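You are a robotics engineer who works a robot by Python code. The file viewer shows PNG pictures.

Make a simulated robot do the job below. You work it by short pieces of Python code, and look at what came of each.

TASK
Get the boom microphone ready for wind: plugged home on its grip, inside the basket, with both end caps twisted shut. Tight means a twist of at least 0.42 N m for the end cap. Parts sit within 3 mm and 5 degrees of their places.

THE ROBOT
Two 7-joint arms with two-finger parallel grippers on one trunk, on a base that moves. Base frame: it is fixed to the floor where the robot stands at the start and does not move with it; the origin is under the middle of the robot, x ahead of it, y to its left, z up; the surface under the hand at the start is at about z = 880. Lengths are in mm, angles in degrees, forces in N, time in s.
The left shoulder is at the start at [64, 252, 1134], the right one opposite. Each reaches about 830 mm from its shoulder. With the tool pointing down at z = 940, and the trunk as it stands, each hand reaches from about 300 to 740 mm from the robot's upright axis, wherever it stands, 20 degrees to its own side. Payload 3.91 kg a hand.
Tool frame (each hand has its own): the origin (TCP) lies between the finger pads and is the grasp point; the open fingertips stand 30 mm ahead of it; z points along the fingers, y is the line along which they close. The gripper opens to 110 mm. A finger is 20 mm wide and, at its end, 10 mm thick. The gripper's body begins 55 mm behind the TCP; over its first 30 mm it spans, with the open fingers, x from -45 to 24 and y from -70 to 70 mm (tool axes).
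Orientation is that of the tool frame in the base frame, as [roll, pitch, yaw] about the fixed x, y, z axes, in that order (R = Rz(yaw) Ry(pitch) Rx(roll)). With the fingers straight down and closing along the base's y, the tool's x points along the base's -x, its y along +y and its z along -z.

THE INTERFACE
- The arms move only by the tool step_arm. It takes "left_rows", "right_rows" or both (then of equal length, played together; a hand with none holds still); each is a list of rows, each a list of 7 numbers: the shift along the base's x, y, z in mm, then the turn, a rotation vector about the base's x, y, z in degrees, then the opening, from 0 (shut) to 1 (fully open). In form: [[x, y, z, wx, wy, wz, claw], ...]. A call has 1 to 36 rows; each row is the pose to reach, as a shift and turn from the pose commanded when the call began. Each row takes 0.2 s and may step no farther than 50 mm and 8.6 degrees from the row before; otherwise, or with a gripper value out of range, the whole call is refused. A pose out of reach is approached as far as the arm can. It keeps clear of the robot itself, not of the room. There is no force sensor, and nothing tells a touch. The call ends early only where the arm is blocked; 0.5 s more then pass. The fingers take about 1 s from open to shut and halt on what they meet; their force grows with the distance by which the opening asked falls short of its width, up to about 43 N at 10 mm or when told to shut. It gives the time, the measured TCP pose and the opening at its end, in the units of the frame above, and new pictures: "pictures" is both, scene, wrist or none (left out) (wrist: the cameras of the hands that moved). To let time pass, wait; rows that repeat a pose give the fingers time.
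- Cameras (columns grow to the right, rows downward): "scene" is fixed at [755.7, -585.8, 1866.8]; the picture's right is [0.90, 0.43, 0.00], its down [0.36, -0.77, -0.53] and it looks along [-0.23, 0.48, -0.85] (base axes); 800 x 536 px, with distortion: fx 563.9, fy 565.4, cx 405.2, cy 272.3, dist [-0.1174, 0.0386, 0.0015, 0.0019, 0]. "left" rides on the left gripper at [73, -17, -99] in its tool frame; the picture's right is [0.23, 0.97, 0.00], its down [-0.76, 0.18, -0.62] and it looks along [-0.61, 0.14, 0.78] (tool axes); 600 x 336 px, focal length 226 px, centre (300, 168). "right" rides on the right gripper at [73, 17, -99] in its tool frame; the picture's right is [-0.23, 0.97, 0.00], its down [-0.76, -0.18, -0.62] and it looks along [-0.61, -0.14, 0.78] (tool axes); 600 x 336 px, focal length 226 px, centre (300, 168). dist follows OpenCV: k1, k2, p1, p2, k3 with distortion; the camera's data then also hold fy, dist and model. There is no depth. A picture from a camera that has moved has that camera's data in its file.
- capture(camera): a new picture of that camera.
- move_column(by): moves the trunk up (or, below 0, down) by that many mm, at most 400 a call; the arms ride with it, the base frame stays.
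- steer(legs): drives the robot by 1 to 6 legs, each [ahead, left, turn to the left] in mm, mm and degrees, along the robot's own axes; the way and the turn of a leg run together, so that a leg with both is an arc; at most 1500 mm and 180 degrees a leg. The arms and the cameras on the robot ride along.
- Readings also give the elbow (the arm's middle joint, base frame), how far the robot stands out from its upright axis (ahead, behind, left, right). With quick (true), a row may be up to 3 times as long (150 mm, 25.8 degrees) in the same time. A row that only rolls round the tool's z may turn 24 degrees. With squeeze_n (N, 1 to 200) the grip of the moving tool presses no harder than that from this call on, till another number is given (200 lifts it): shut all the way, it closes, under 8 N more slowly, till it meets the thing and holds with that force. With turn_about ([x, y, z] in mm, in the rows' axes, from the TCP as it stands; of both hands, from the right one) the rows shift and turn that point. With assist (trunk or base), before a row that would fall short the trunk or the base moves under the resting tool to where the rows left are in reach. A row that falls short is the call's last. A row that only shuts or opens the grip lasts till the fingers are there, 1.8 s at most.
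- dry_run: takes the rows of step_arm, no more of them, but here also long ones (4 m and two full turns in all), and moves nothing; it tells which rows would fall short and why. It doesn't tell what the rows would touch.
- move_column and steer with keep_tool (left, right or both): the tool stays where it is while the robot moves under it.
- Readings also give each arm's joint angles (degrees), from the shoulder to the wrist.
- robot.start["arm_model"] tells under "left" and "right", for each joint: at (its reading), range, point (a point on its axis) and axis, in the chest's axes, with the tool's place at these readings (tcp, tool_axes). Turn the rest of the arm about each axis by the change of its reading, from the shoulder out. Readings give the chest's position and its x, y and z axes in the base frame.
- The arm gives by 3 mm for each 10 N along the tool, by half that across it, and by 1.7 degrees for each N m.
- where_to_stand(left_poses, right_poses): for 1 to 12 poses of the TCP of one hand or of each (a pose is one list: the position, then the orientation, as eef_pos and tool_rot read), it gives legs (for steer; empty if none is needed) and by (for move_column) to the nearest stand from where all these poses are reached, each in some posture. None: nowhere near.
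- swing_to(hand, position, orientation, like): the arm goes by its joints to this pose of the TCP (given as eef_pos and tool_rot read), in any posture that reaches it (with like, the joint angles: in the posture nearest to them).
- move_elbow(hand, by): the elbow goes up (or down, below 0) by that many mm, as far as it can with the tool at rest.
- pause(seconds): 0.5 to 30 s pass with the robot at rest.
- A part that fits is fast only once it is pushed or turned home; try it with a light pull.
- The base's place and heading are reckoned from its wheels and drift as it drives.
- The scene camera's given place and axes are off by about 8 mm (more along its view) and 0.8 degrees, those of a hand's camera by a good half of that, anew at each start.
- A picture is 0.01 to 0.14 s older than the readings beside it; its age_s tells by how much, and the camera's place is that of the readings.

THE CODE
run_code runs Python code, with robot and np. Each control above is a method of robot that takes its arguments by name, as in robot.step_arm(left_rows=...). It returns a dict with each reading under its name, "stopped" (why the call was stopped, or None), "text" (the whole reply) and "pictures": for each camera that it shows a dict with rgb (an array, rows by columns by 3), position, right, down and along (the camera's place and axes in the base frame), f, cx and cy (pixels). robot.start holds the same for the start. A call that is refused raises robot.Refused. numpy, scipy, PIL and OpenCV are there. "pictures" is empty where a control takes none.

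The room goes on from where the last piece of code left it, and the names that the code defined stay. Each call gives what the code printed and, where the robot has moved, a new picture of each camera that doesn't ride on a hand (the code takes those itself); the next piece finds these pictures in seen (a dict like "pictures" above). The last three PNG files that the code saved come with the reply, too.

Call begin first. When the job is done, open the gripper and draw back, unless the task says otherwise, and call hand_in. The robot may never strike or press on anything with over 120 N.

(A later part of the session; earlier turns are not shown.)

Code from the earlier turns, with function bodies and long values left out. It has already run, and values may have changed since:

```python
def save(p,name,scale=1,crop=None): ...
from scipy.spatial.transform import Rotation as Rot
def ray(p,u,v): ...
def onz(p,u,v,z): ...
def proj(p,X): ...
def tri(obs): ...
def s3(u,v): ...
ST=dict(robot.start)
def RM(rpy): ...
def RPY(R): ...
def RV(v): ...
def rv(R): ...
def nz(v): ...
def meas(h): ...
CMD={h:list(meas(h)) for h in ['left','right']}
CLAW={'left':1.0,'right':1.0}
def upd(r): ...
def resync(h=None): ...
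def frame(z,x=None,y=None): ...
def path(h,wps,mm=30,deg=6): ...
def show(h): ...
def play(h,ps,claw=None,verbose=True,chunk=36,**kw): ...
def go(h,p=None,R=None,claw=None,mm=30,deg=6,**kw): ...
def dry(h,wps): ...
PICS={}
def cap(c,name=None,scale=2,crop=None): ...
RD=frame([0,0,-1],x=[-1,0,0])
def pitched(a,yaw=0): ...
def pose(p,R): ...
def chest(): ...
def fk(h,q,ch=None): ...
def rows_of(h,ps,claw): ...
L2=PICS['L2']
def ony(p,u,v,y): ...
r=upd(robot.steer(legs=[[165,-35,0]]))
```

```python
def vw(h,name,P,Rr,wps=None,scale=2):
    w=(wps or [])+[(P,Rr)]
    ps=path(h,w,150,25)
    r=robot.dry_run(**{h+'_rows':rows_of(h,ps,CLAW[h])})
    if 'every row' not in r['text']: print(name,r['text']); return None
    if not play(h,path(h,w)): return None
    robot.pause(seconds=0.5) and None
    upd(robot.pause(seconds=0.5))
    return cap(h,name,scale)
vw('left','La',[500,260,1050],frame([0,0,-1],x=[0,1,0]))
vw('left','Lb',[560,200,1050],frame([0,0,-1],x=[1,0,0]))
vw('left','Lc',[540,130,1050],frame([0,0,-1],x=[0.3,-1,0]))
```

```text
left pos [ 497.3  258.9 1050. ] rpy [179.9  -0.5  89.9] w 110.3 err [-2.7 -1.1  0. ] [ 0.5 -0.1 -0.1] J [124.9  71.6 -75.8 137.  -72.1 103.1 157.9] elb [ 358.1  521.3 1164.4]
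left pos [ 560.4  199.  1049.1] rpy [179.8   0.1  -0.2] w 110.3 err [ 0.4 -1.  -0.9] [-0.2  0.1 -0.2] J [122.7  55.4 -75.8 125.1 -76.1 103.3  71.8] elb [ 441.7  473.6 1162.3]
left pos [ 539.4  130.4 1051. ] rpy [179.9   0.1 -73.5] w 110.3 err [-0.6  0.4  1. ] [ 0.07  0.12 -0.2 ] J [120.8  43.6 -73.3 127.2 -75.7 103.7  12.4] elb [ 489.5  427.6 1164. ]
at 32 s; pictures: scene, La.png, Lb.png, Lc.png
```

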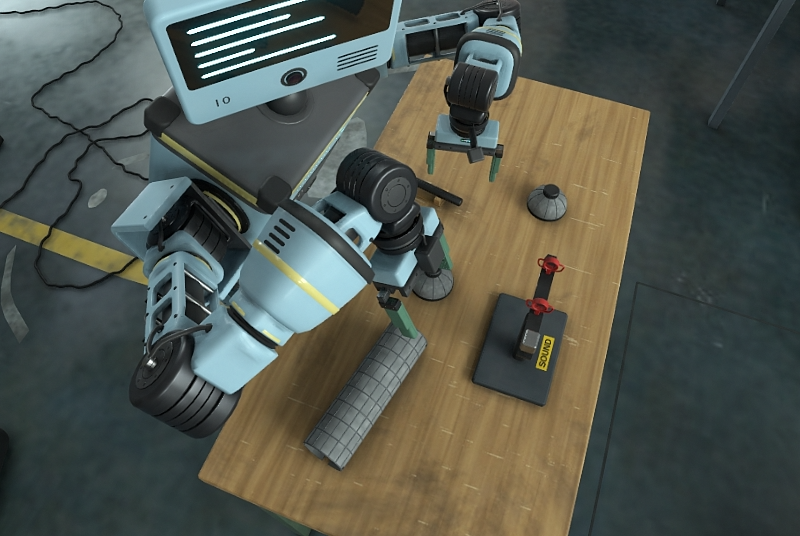

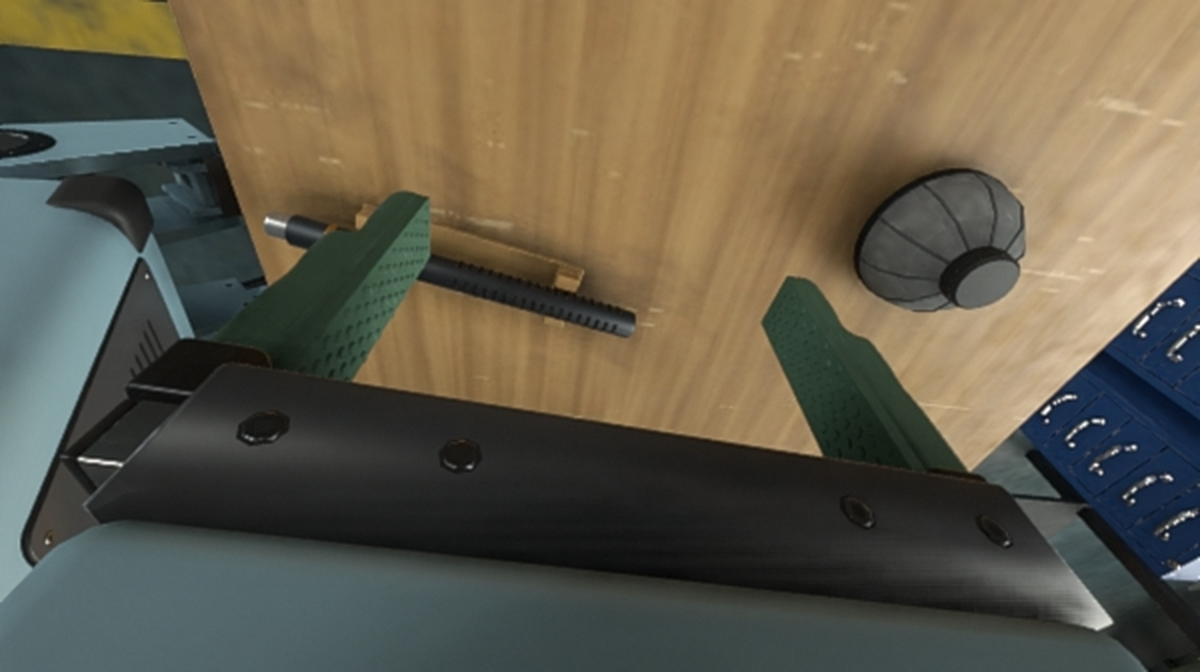

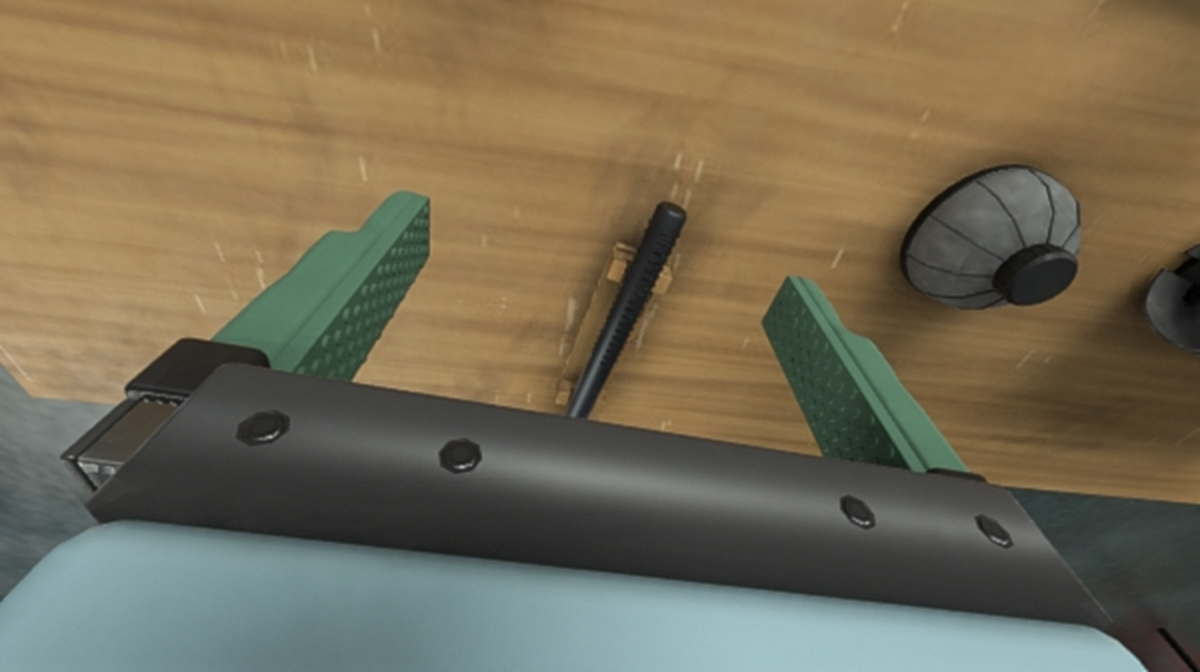

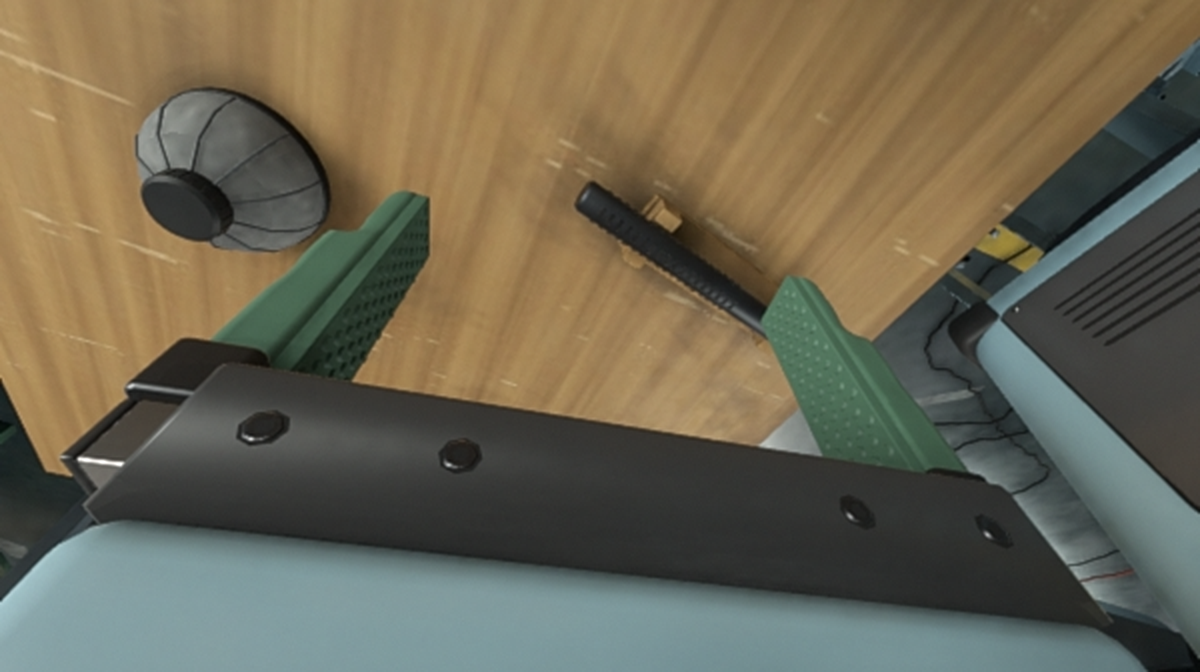

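```python
vw('left','Ld',[500,170,1060],frame([0,0,-1],x=[-1,-0.3,0]))
vw('left','Le',[480,130,990],frame([-0.1,-0.25,-1],x=[0,-1,0]))
vw('left','Lf',[440,170,1000],frame([0,0,-1],x=[1,-0.1,0]))
```

```text
left pos [ 500.6  169.1 1059.4] rpy [-179.9   -0.1 -163.5] w 110.3 err [ 0.6 -0.9 -0.6] [-0.12  0.07 -0.2 ] J [123.8  52.4 -70.6 135.2 -69.2 103.9 -77.2] elb [ 453.3  460.8 1164.6]
left pos [480.7 128.2 989.2] rpy [173.8 -14.2 -88.3] w 110.3 err [ 0.7 -1.8 -0.8] [-0.31  0.3   0.21] J [116.3  56.1 -79.3 140.2 -75.6  83.   -4.5] elb [ 439.6  476.  1131.6]
Lf left hand would fall short: row 2, 3, 4 (row 2: joint 4 at its end (1 is at the shoulder); short by 15.0 mm and 20.0 degrees; the last pose is in reach with the trunk moved by 100.0 mm; with assist the robot looks for a place from which the rows are in reach)
at 40 s; pictures: scene, Ld.png, Le.png
```

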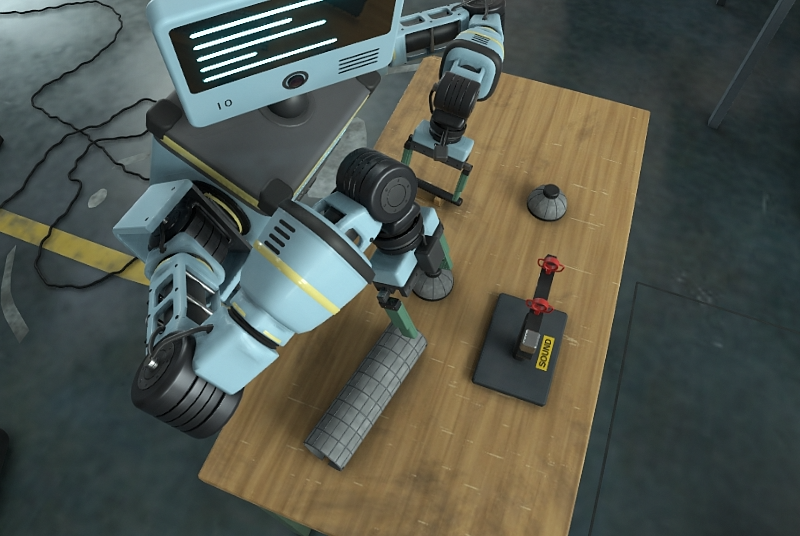

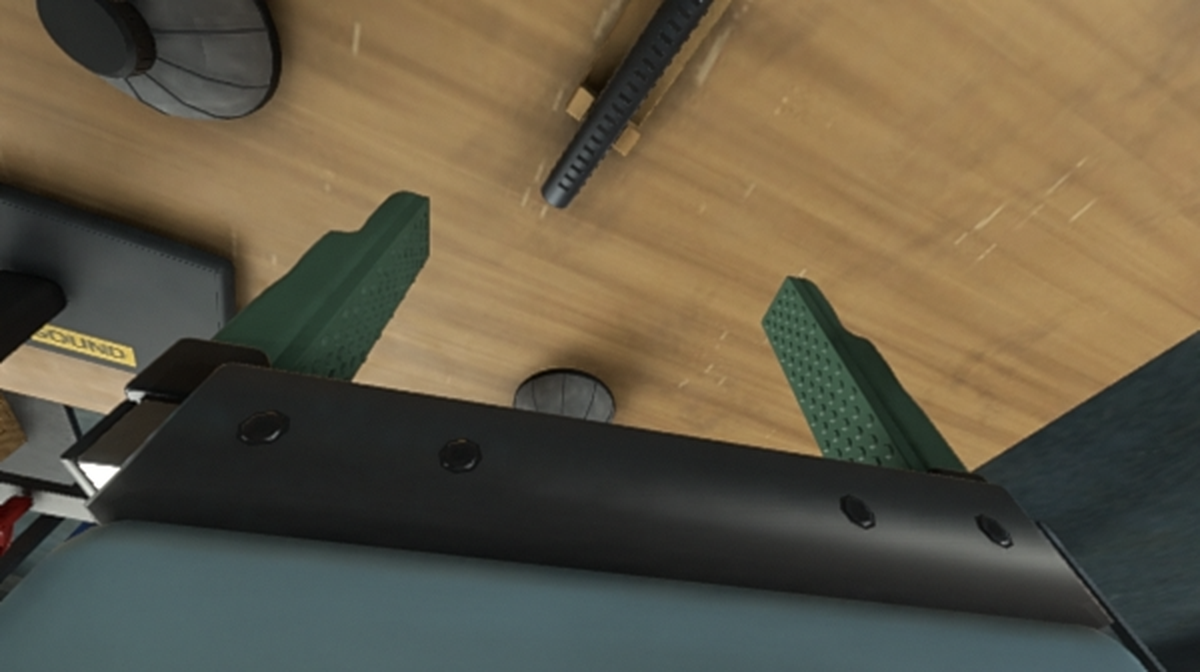

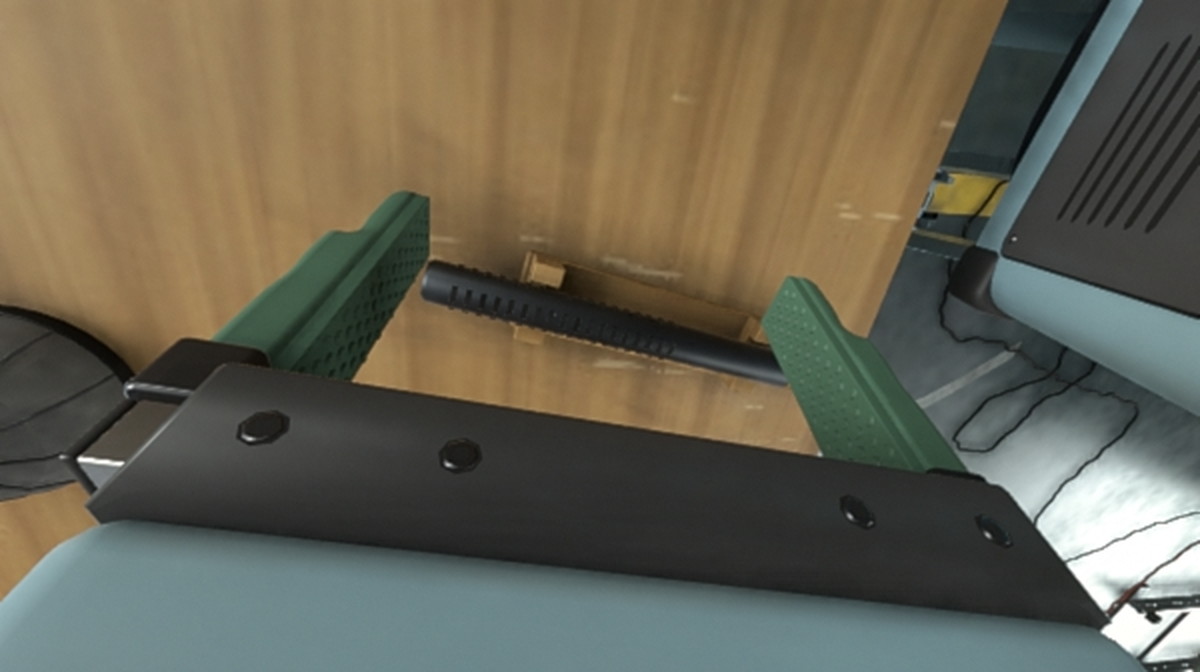

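```python
vw('left','Lf',[620,200,1100],frame([0.15,0.1,-1],x=[1,-0.5,0]))
vw('left','Lg',[700,150,1130],frame([0.2,-0.8,-1],x=[0,0,1]),wps=[([640,200,1150],frame([0.1,0,-1],x=[0.3,-1,0]))])
```

```text
left pos [ 620.5  197.1 1098.4] rpy [-171.3   -4.9  -27.2] w 110.3 err [ 0.5 -2.9 -1.6] [-0.16  0.18  0.13] J [134.4  48.9 -84.3 115.  -81.2 104.   39.8] elb [ 457.9  447.  1214.3]
left pos [ 698.9  148.3 1128.8] rpy [179.9 -39.7 -75.6] w 110.3 err [-1.1 -1.7 -1.2] [-0.2   0.03  0.3 ] J [123.7  52.2 -75.   98.2 -64.6  73.9 -27.1] elb [ 455.7  460.  1167.5]
at 49 s; pictures: scene, Lf.png, Lg.png
```

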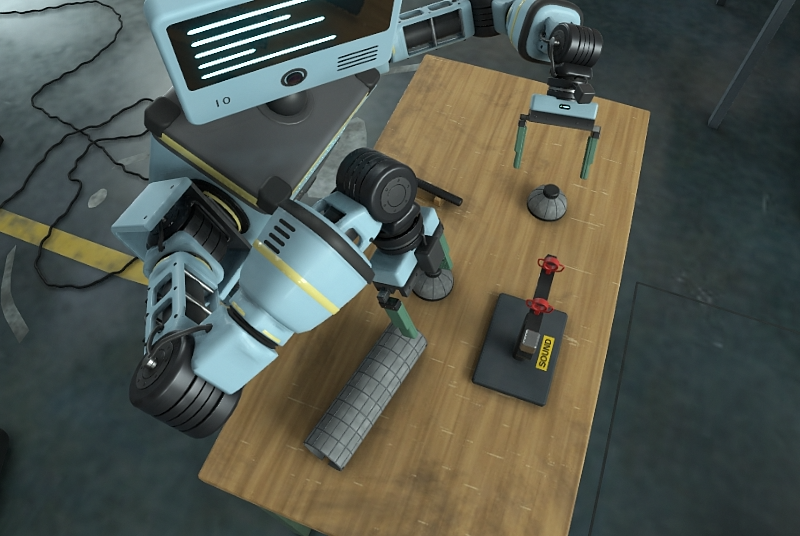

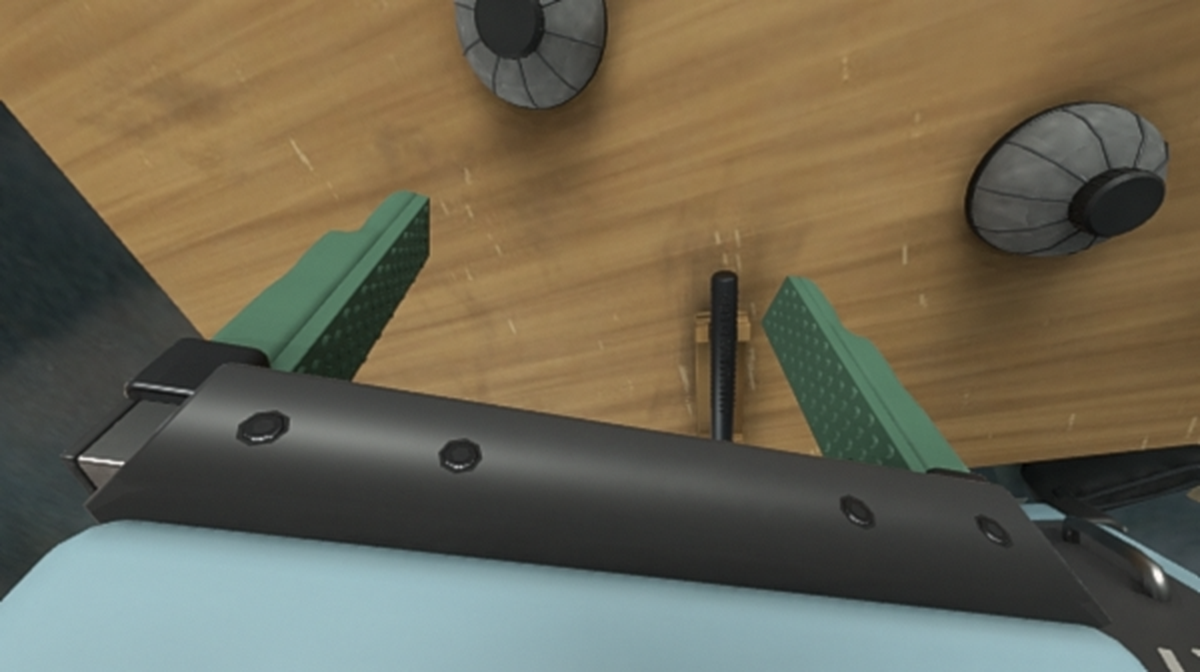

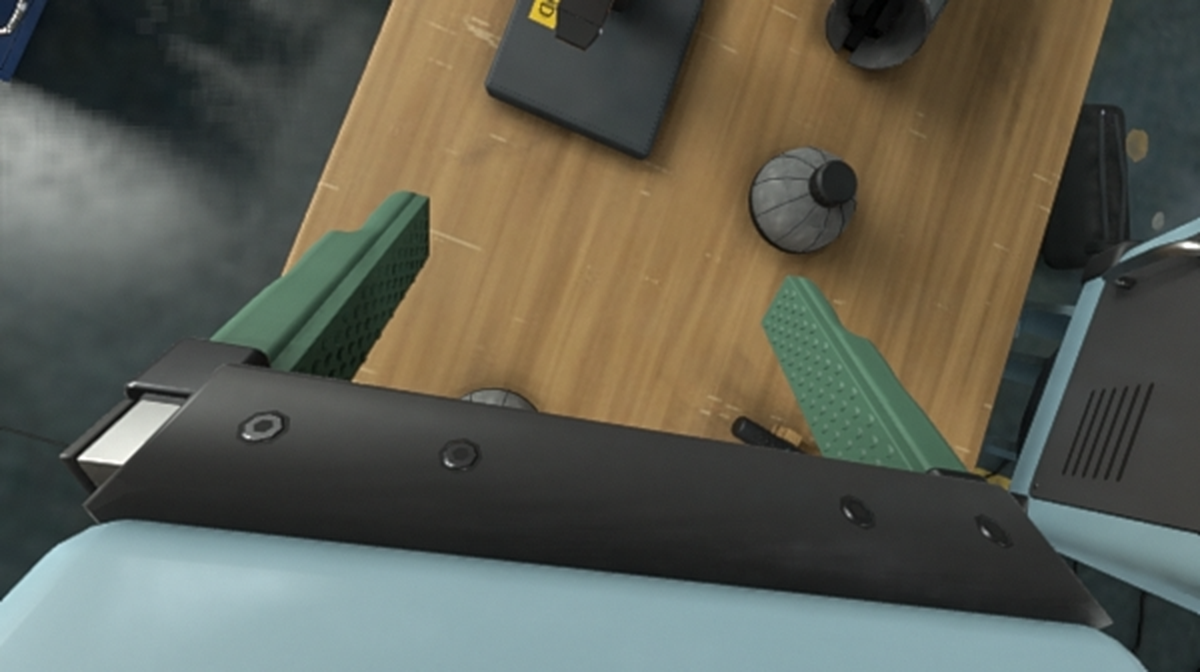

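```python
def camtool(p):
    P,R=p['tcp']; C=np.stack([p['right'],p['down'],p['along']],1)
    return R.T@(np.array(p['position'])-P),R.T@C
CT={}
for h,names in dict(left=['La','Lb','Lc','Ld','Le','Lf','Lg'],right=['R0','R1']).items():
    cs=[camtool(PICS[n]) for n in names]
    for c in cs: print(c[0],rv(c[1]@cs[0][1].T))
    CT[h]=(np.mean([c[0] for c in cs],0),Rot.from_matrix([c[1] for c in cs]).mean().as_matrix())
def lookpose(h,C,T,xhint,pix=(300,90)):
    t,Rc=CT[h]; d=Rc@nz([(pix[0]-300)/226,(pix[1]-168)/226,1])
    A=frame(d,x=[1,0,0]); B=frame(np.array(T,float)-C,x=xhint); R=B@A.T
    return np.array(C,float)-R@t,R
P,Rr=lookpose('left',[735,150,1190],[765,-90,1070],[0,0,1]); print(P,Rr)
```

```text
[ 75.32 -17.43 -97.65] [0. 0. 0.]
[ 72.19 -18.58 -99.79] [ 0.19  0.14 -0.19]
[ 71.57 -17.16 -98.06] [ 0.19  0.07 -0.2 ]
[ 73.   -15.34 -97.72] [ 0.12  0.18 -0.11]
[  71.13  -15.83 -100.14] [0.26 0.15 0.23]
[ 71.34 -18.88 -98.32] [ 0.07  0.03 -0.08]
[  71.82  -16.88 -100.53] [ 0.13  0.18 -0.04]
[ 74.5   17.57 -98.47] [-0.  0. -0.]
[ 71.74  17.07 -98.76] [-0.27 -0.13 -0.06]
[ 737.02   59.69 1105.47] [[ 0.02 -0.98  0.2 ]
 [-0.13 -0.2  -0.97]
 [ 0.99 -0.01 -0.13]]
at 49 s; pictures: none, as the robot has not moved
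```

```python
def cap(c,name=None,scale=2,crop=None):
    p=robot.capture(camera=c)['pictures'][c]
    if c!='scene': p['tcp']=meas(c); p['cam']=c; p['cmd']=(CMD[c][0].copy(),CMD[c][1].copy()); p['q']=np.array(ST[c+'_joint angles'])
    if name: PICS[name]=p; save(p,name+'.png',scale,crop)
    return p
def vw(h,name,P,Rr,wps=None,scale=2):
    w=(wps or [])+[(P,Rr)]
    ps=path(h,w,150,25)
    r=robot.dry_run(**{h+'_rows':rows_of(h,ps,CLAW[h])})
    if 'every row' not in r['text']: print(name,r['text']); return None
    if not play(h,path(h,w)): return None
    upd(robot.pause(seconds=0.5))
    p=cap(h,name,scale)
    Pc,Rc=CMD[h]
    print(' cam in cmd',Rc.T@(p['position']-Pc),' tcp err now',meas(h)[0]-Pc)
    return p
P,Rr=lookpose('left',[735,170,1200],[765,-90,1070],[0,0,1])
vw('left','Lh',P,Rr)
for i in range(3):
    upd(robot.pause(seconds=0.5)); p=cap('left'); print(meas('left')[0],p['position'],ST['left_joint angles'])
save(PICS['Lh'],'a.png',6,(220,30,380,170))
```

```text
left pos [ 736.3   80.4 1118.4] rpy [-177.5  -82.8  -81.3] w 110.3 err [0.14 0.69 2.97] [-0.21  0.24  0.05] J [ 94.7  47.4 -57.3  96.2 -44.9  43.1 -55.8] elb [ 461.4  444.3 1059.4]
 cam in cmd [  72.95  -18.24 -100.29]  tcp err now [0.04 0.39 0.47]
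[ 736.    80.1 1115.9] [ 735.6  171.4 1200.9] [96.0, 47.9, -58.9, 96.3, -43.6, 42.5, -56.5]
[ 736.1   80.2 1116. ] [ 735.7  171.5 1201. ] [96.0, 47.9, -58.9, 96.3, -43.6, 42.5, -56.5]
[ 736.1   80.2 1116. ] [ 735.7  171.5 1200.9] [96.0, 47.9, -58.9, 96.3, -43.6, 42.5, -56.5]
at 53 s; pictures: scene, Lh.png, a.png
```

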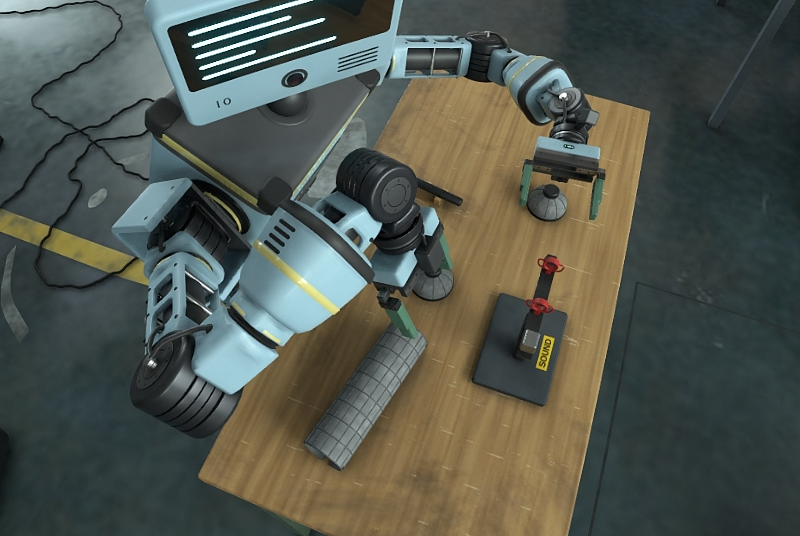

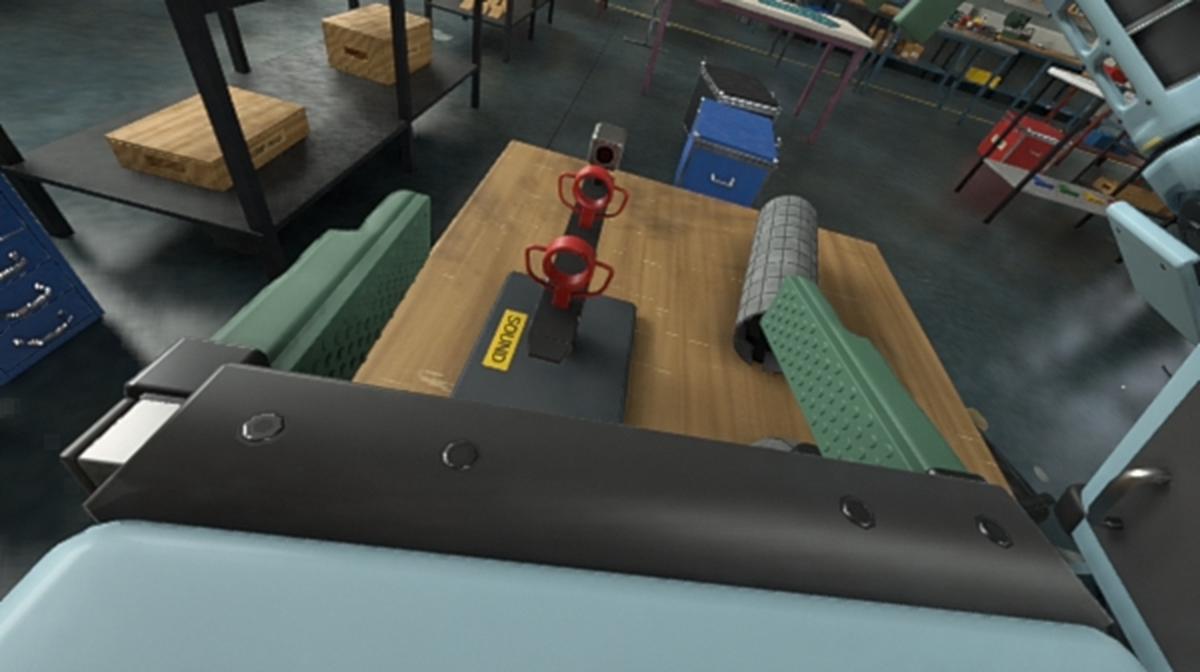

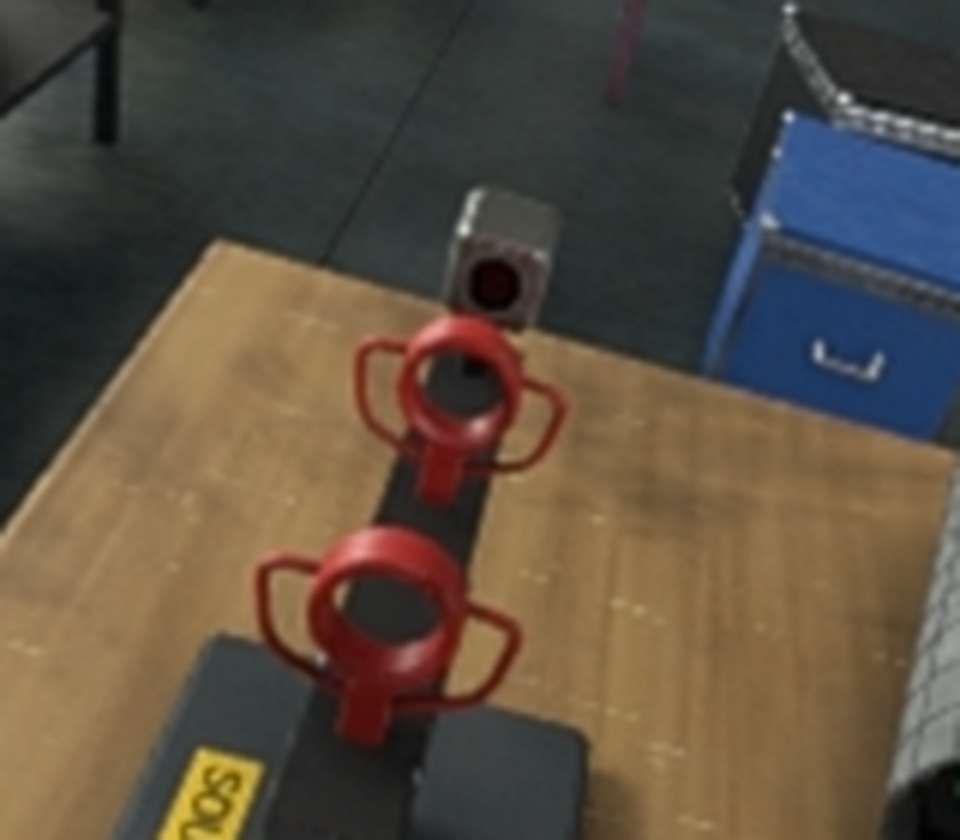

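```python
P,Rr=lookpose('left',[742,175,1110],[765,-90,1070],[0,0,1],pix=(300,40)); print(P,Rr[:,2])
vw('left','Li',P,Rr)
P,Rr=lookpose('left',[610,100,1160],[762,-60,1065],[0,0,1],pix=(300,70)); print(P,Rr[:,2])
vw('left','Lj',P,Rr,wps=[([700,100,1100],None)])
save(PICS['Li'],'a.png',8,(240,0,360,110))
```

```text
[ 737.07   74.39 1038.17] [ 0.12 -0.99  0.01]
left pos [ 738.2   73.  1037.6] rpy [  3.7 -89.5  93.3] w 110.3 err [ 1.13 -1.39 -0.57] [-0.21 -0.   -0.01] J [ 80.5  41.7 -51.3  89.4 -36.3  47.9 -75.8] elb [455.3 420.7 991.6]
 cam in cmd [ 71.74 -17.88 -99.  ]  tcp err now [ 1.03 -1.29 -0.17]
[ 662.5    28.62 1073.66] [ 0.72 -0.67 -0.15]
left pos [ 663.7   26.5 1071.8] rpy [-176.5  -81.6  -46.5] w 110.3 err [ 1.2  -2.12 -1.86] [-0.09 -0.09 -0.02] J [ 148.4   41.1 -131.7  134.5  -16.9  -44.   -55.6] elb [ 469.2  417.6 1255.6]
 cam in cmd [ 71.77 -18.21 -98.55]  tcp err now [ 1.5  -2.02 -1.76]
at 58 s; pictures: scene, Li.png, Lj.png, a.png
```

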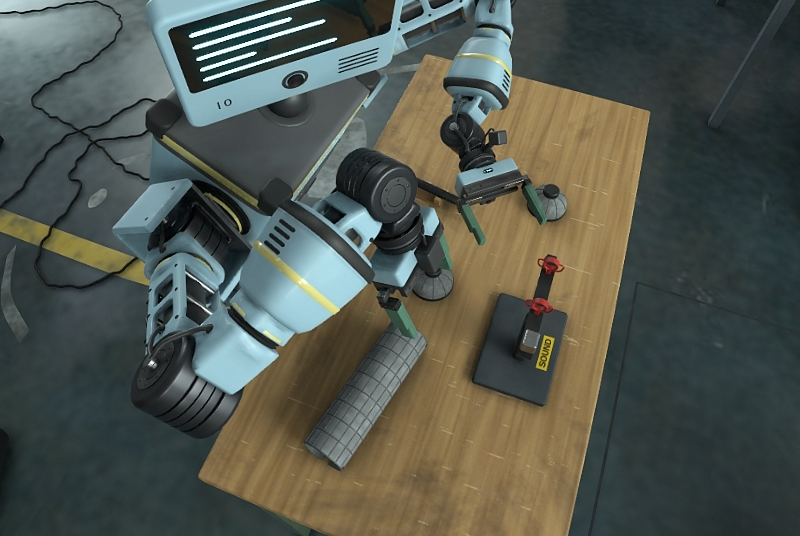

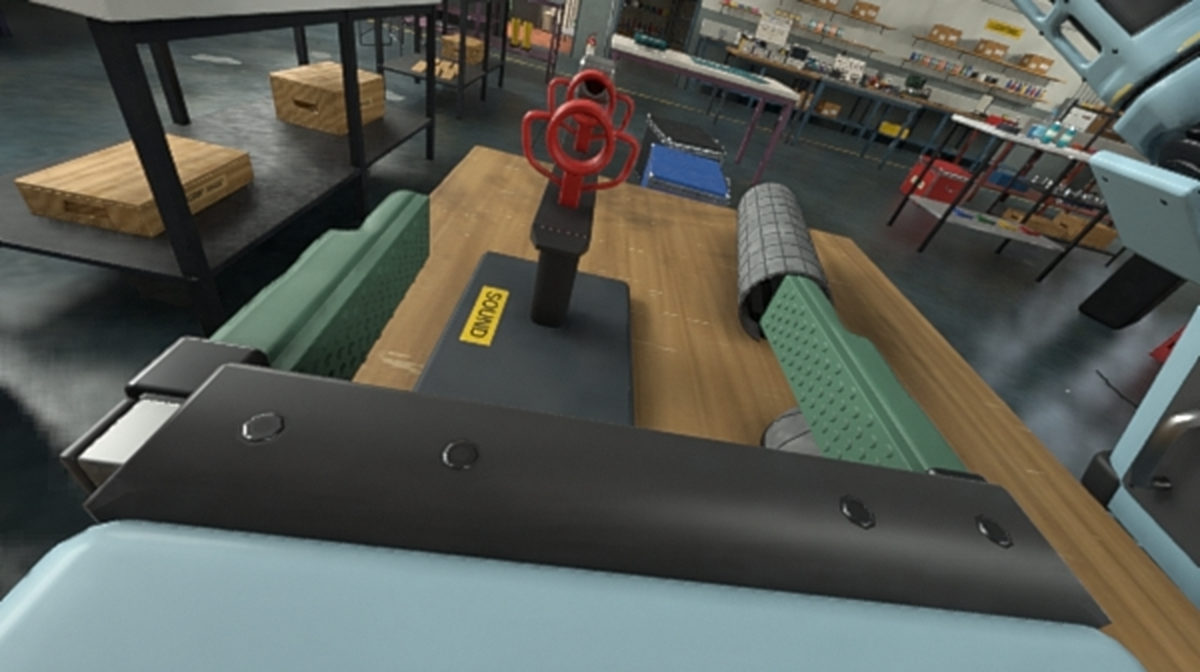

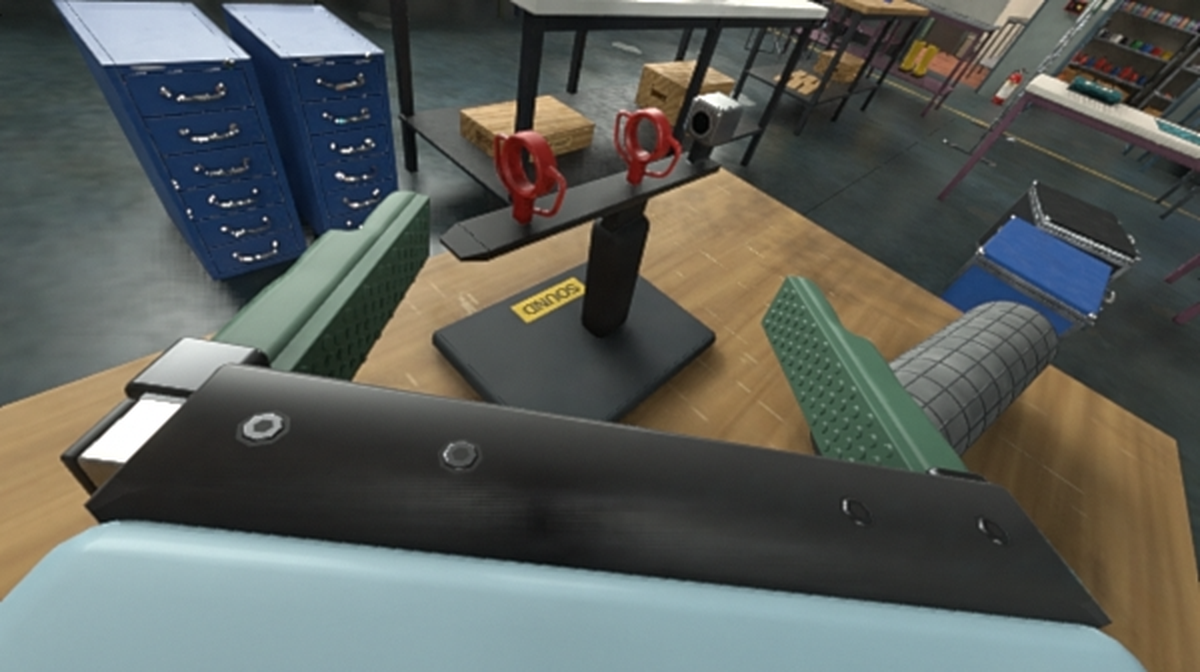

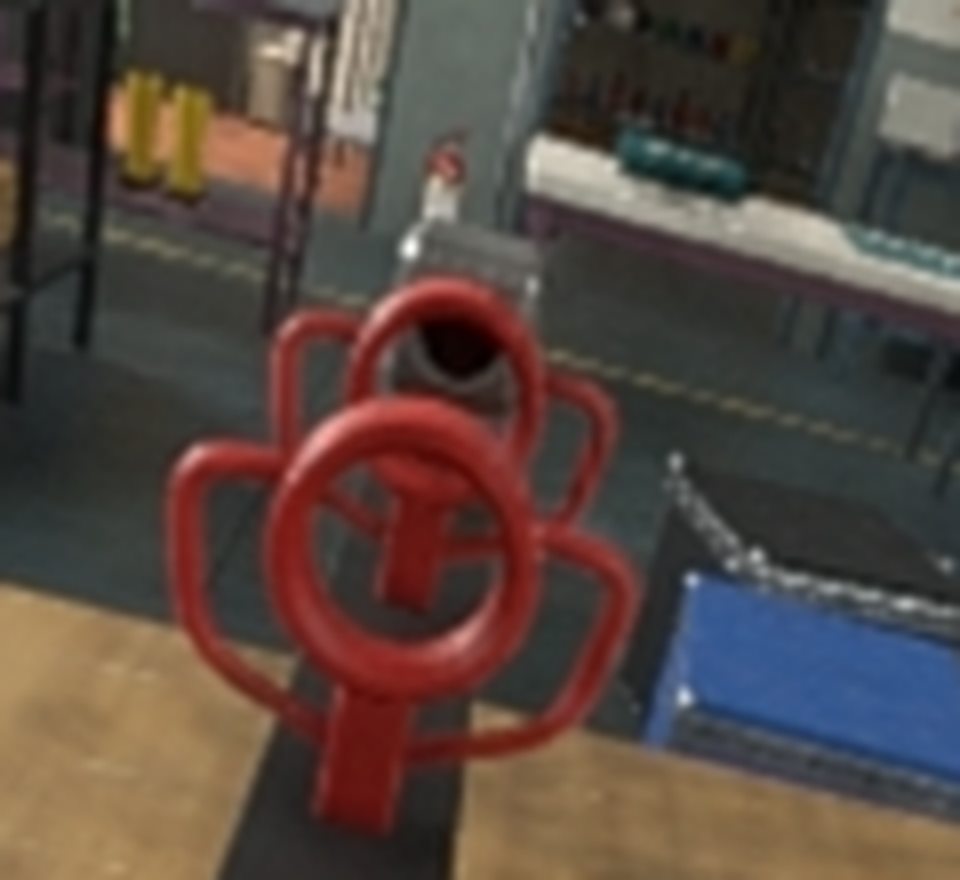

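```python
r=dry('left',[([680,120,1100],frame([0.3,-1,-0.3],x=[0,0,1])),([660,260,1120],frame([0.2,-0.5,-1],x=[0,-1,0]))])
if 'every row' in r['text']: play('left',path('left',[([680,120,1100],frame([0.3,-1,-0.3],x=[0,0,1])),([660,260,1120],frame([0.2,-0.5,-1],x=[0,-1,0]))]))
P,Rr=lookpose('right',[590,-100,1085],[762,-85,1055],[0,0,-1],pix=(300,85)); print(P,Rr[:,2])
vw('right','Ra',P,Rr)
P,Rr=lookpose('right',[690,-90,1270],[762,-85,1055],[-1,0,0],pix=(300,85)); print(P,Rr[:,2])
vw('right','Rb',P,Rr)
```

```text
every row is in reach
left pos [ 663.9  259.7 1120.3] rpy [-167.6  -26.   -95.3] w 110.3 err [ 3.9 -0.3  0.3] [-0.41  0.18  0.12] J [ 150.4   64.9 -106.4  102.8  -58.5   76.2  -55.2] elb [ 372.3  502.8 1219.9]
[ 712.62  -99.3  1103.28] [ 0.87  0.15 -0.46]
right pos [ 714.7  -97.8 1102.5] rpy [ 175.9   62.  -175.1] w 110.0 err [ 2.08  1.5  -0.78] [-0.09  0.22 -0.22] J [ 133.6   30.6  -96.8  122.  -139.6   78.5  -87.1] elb [ 519.2 -431.7 1216.9]
 cam in cmd [ 70.96  18.67 -96.78]  tcp err now [ 1.88  1.1  -0.88]
[ 764.16  -97.65 1170.94] [ 0.01  0.1  -1.  ]
right pos [ 763.9  -95.9 1171.2] rpy [ 174.3    0.3 -179.9] w 110.0 err [-0.26  1.75  0.26] [0.11 0.3  0.11] J [ 137.5    7.1  -84.2   49.9  -75.4  104.9 -133.5] elb [ 537.9 -302.  1251.8]
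 cam in cmd [  71.6    17.5  -100.39]  tcp err now [0.74 1.15 1.26]
at 67 s; pictures: scene, Ra.png, Rb.png
```

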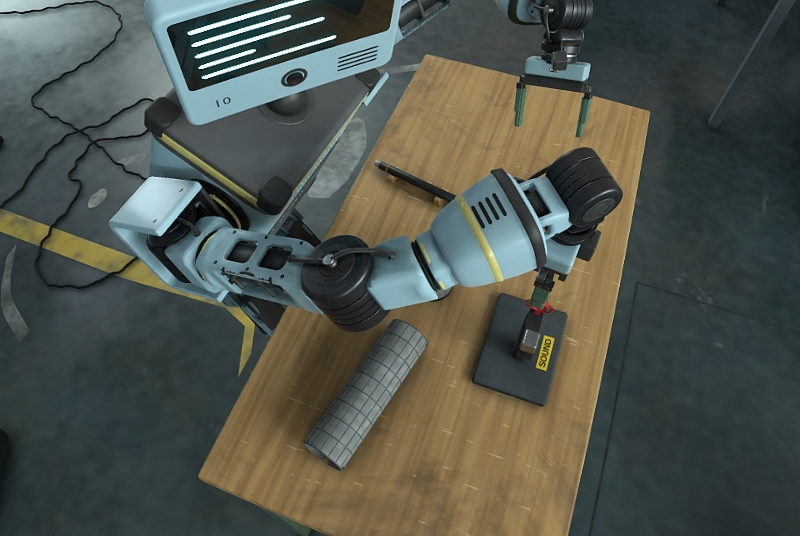

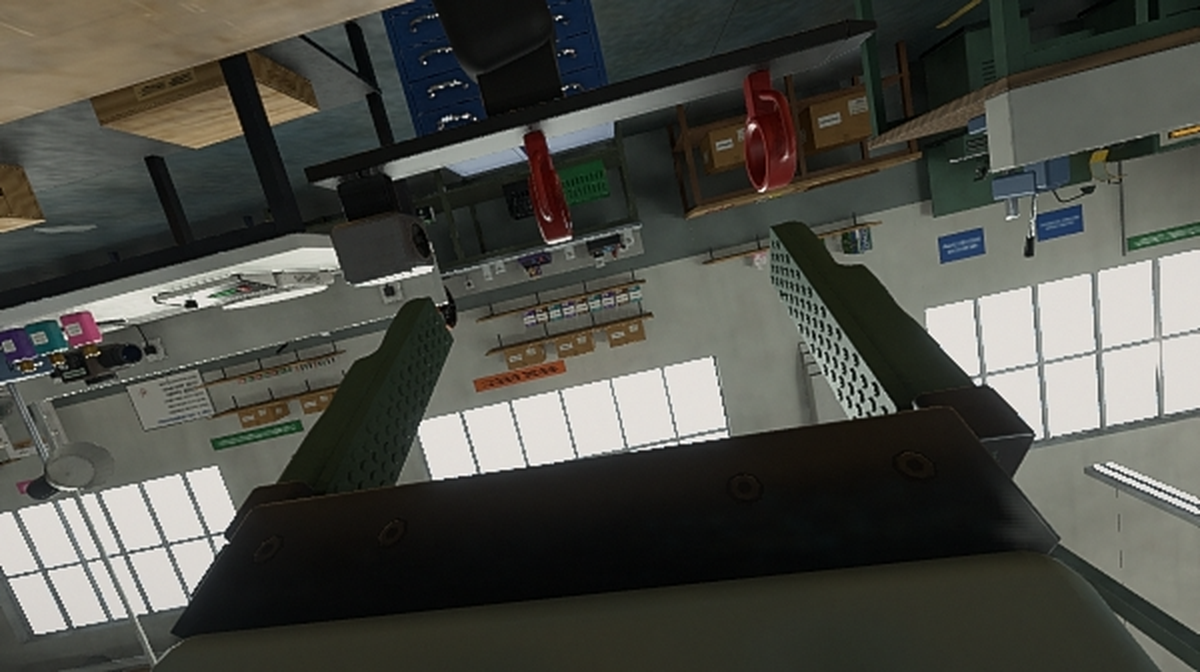

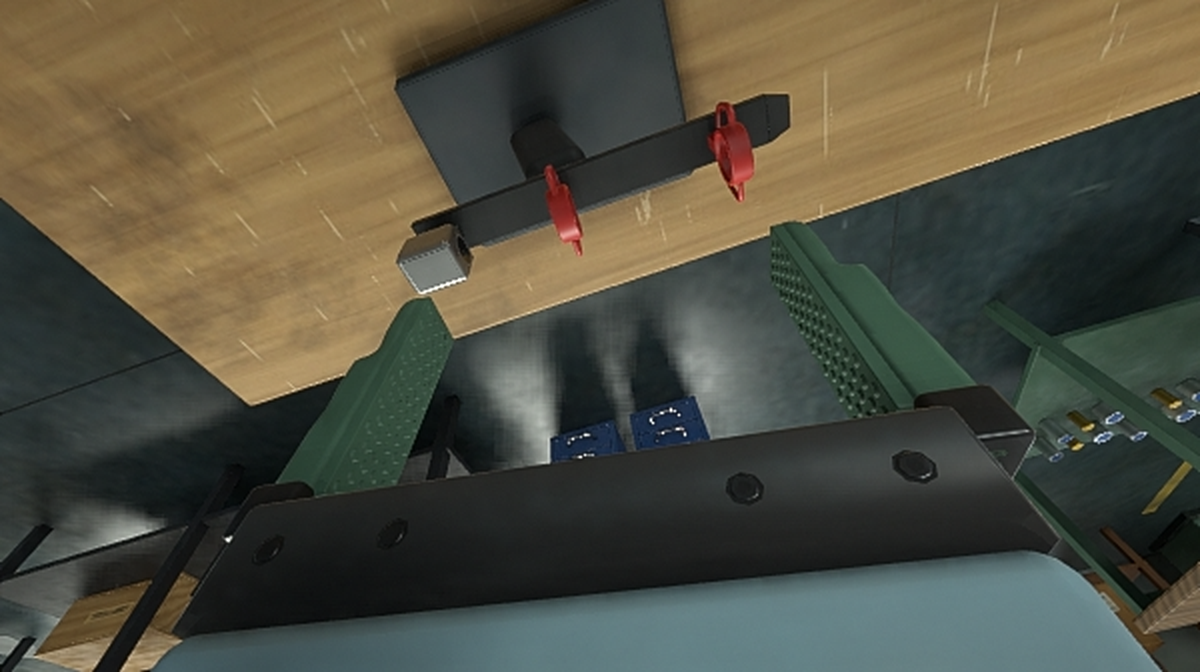

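```python
vw('right','Rc',[580,-200,1090],frame([0,0,-1],x=[-1,0,0]),wps=[([620,-150,1180],RD)])
vw('right','Rd',[580,-180,1070],frame([0,0,-1],x=[0,1,0]))
vw('right','Re',[560,-300,1090],frame([0,0,-1],x=[1,0,0]))
```

```text
right pos [ 580.3 -200.7 1088.8] rpy [ 180.    0. -180.] w 110.0 err [ 0.3 -0.7 -1.2] [0. 0. 0.] J [ 138.6   41.6  -88.8  115.6  -68.7   96.9 -104.8] elb [ 478.5 -488.5 1232.3]
 cam in cmd [ 69.4  16.4 -99.1]  tcp err now [ 0.4 -0.3 -1.2]
right pos [ 582.  -178.9 1070.5] rpy [-179.9    0.1   89.7] w 110.0 err [2.  1.1 0.5] [-0.1  0.1 -0.3] J [ 146.    37.9 -100.7  115.9  -66.4   87.2  -14.7] elb [ 478.  -465.2 1261.1]
 cam in cmd [  72.5   19.1 -100.2]  tcp err now [1.9 1.  0.6]
right pos [ 561.6 -300.3 1089.6] rpy [-180.     0.    -0.1] w 110.0 err [ 1.6 -0.3 -0.4] [ 0.  -0.  -0.1] J [ 152.    58.5 -103.8  122.   -66.2   94.4   62.2] elb [ 394.3 -556.2 1242.1]
 cam in cmd [ 76.3  17.4 -99.7]  tcp err now [ 1.1  0.1 -0.1]
at 77 s; pictures: scene, Rc.png, Rd.png, Re.png
```

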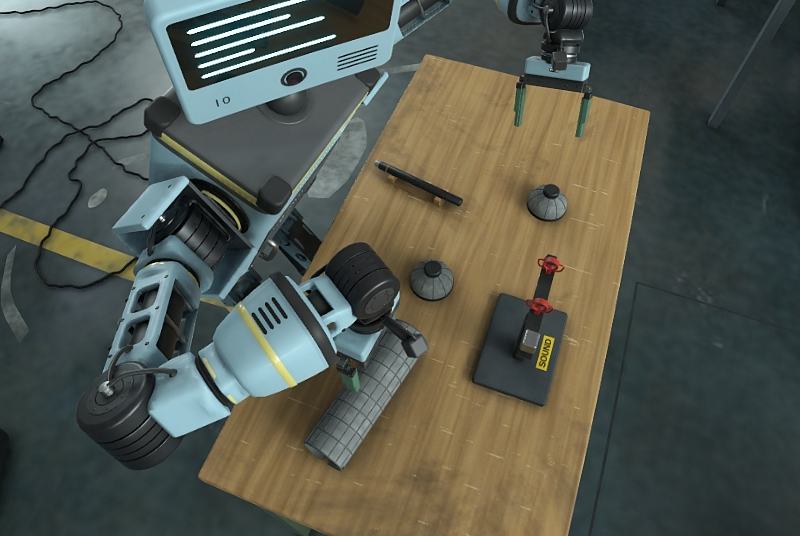

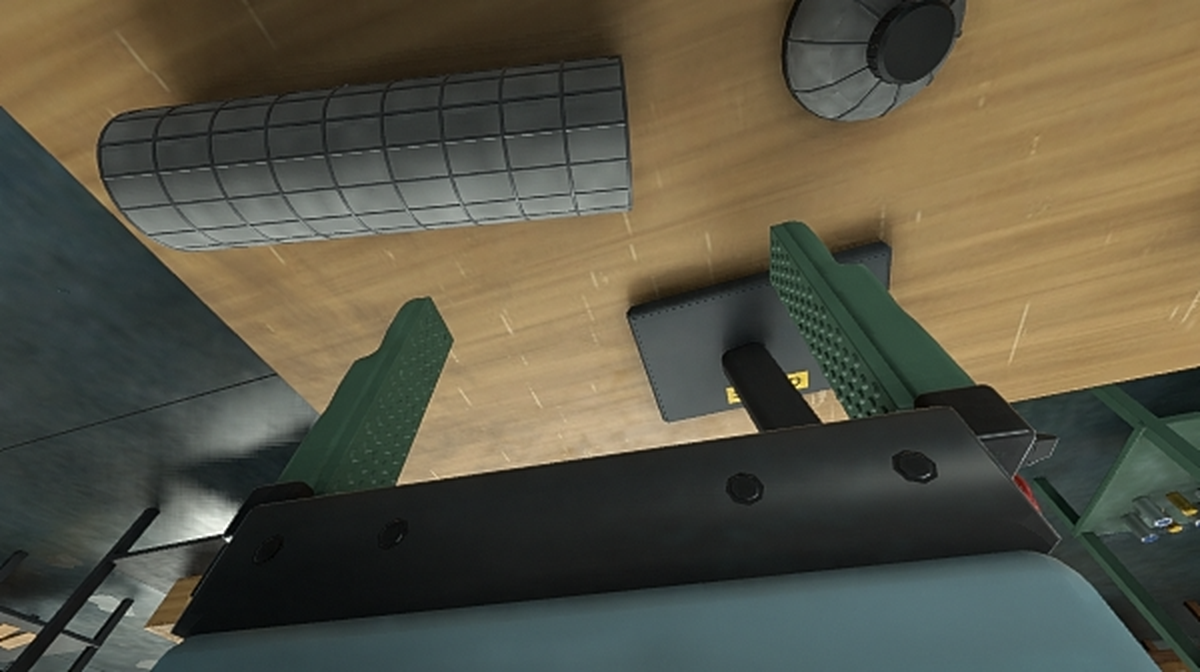

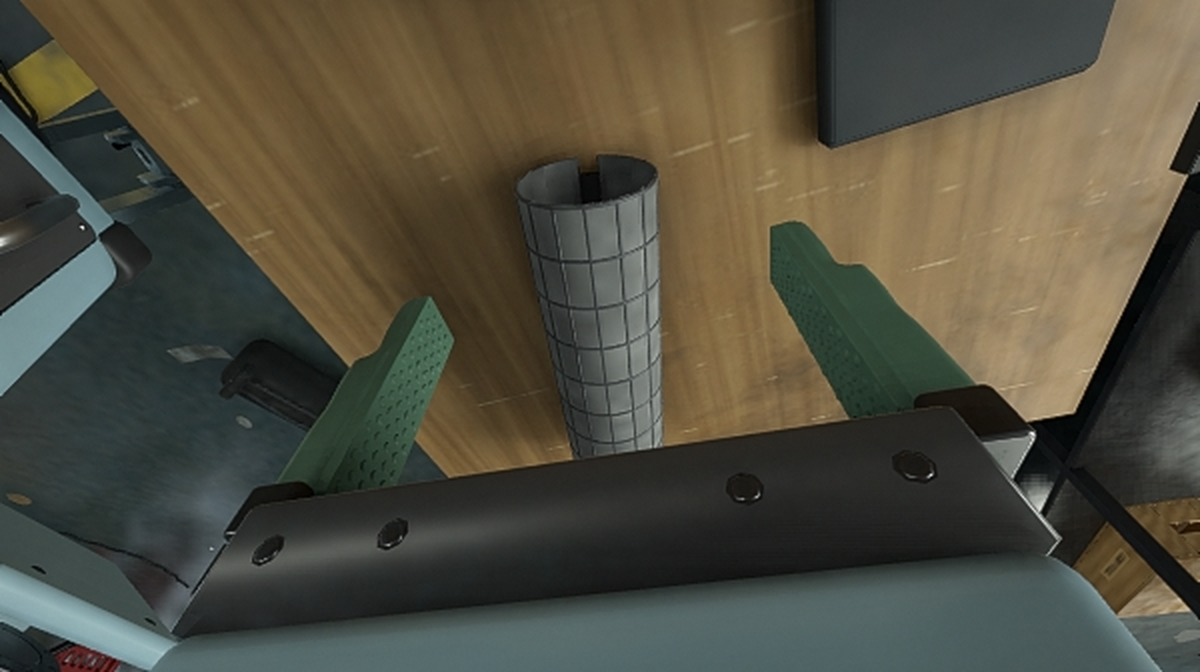

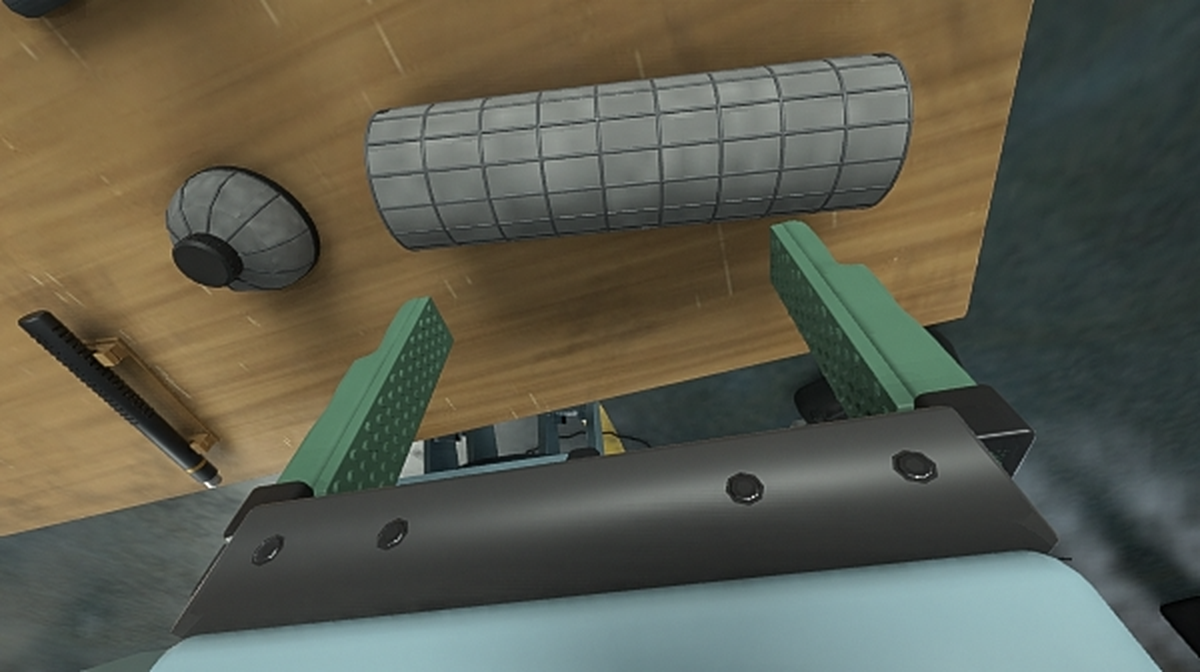

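```python
P,Rr=lookpose('right',[505,-620,1040],[532,-420,930],[0,0,1],pix=(300,80)); print(P,Rr[:,2])
vw('right','Rf',P,Rr,wps=[([560,-420,1090],frame([0,0.3,-1],x=[0,1,0])),([530,-520,1060],frame([0,1,-1],x=[0,1,0]))])
if 'Rf' in PICS: save(PICS['Rf'],'a.png',6,(220,10,380,150))
```

```text
[ 505.71 -536.76  948.12] [ 0.2   0.96 -0.2 ]
right pos [ 505.7 -535.2  948.5] rpy [175.6 -78.5  82.4] w 110.0 err [-0.01  1.56  0.38] [ 0.24 -0.12 -0.32] J [ 125.6   99.5 -121.5   85.4  -10.7   87.3 -114.4] elb [ 202.  -620.7 1107.5]
 cam in cmd [ 73.18  17.36 -98.31]  tcp err now [-0.11  1.36  0.28]
at 84 s; pictures: scene, Rf.png, a.png
```

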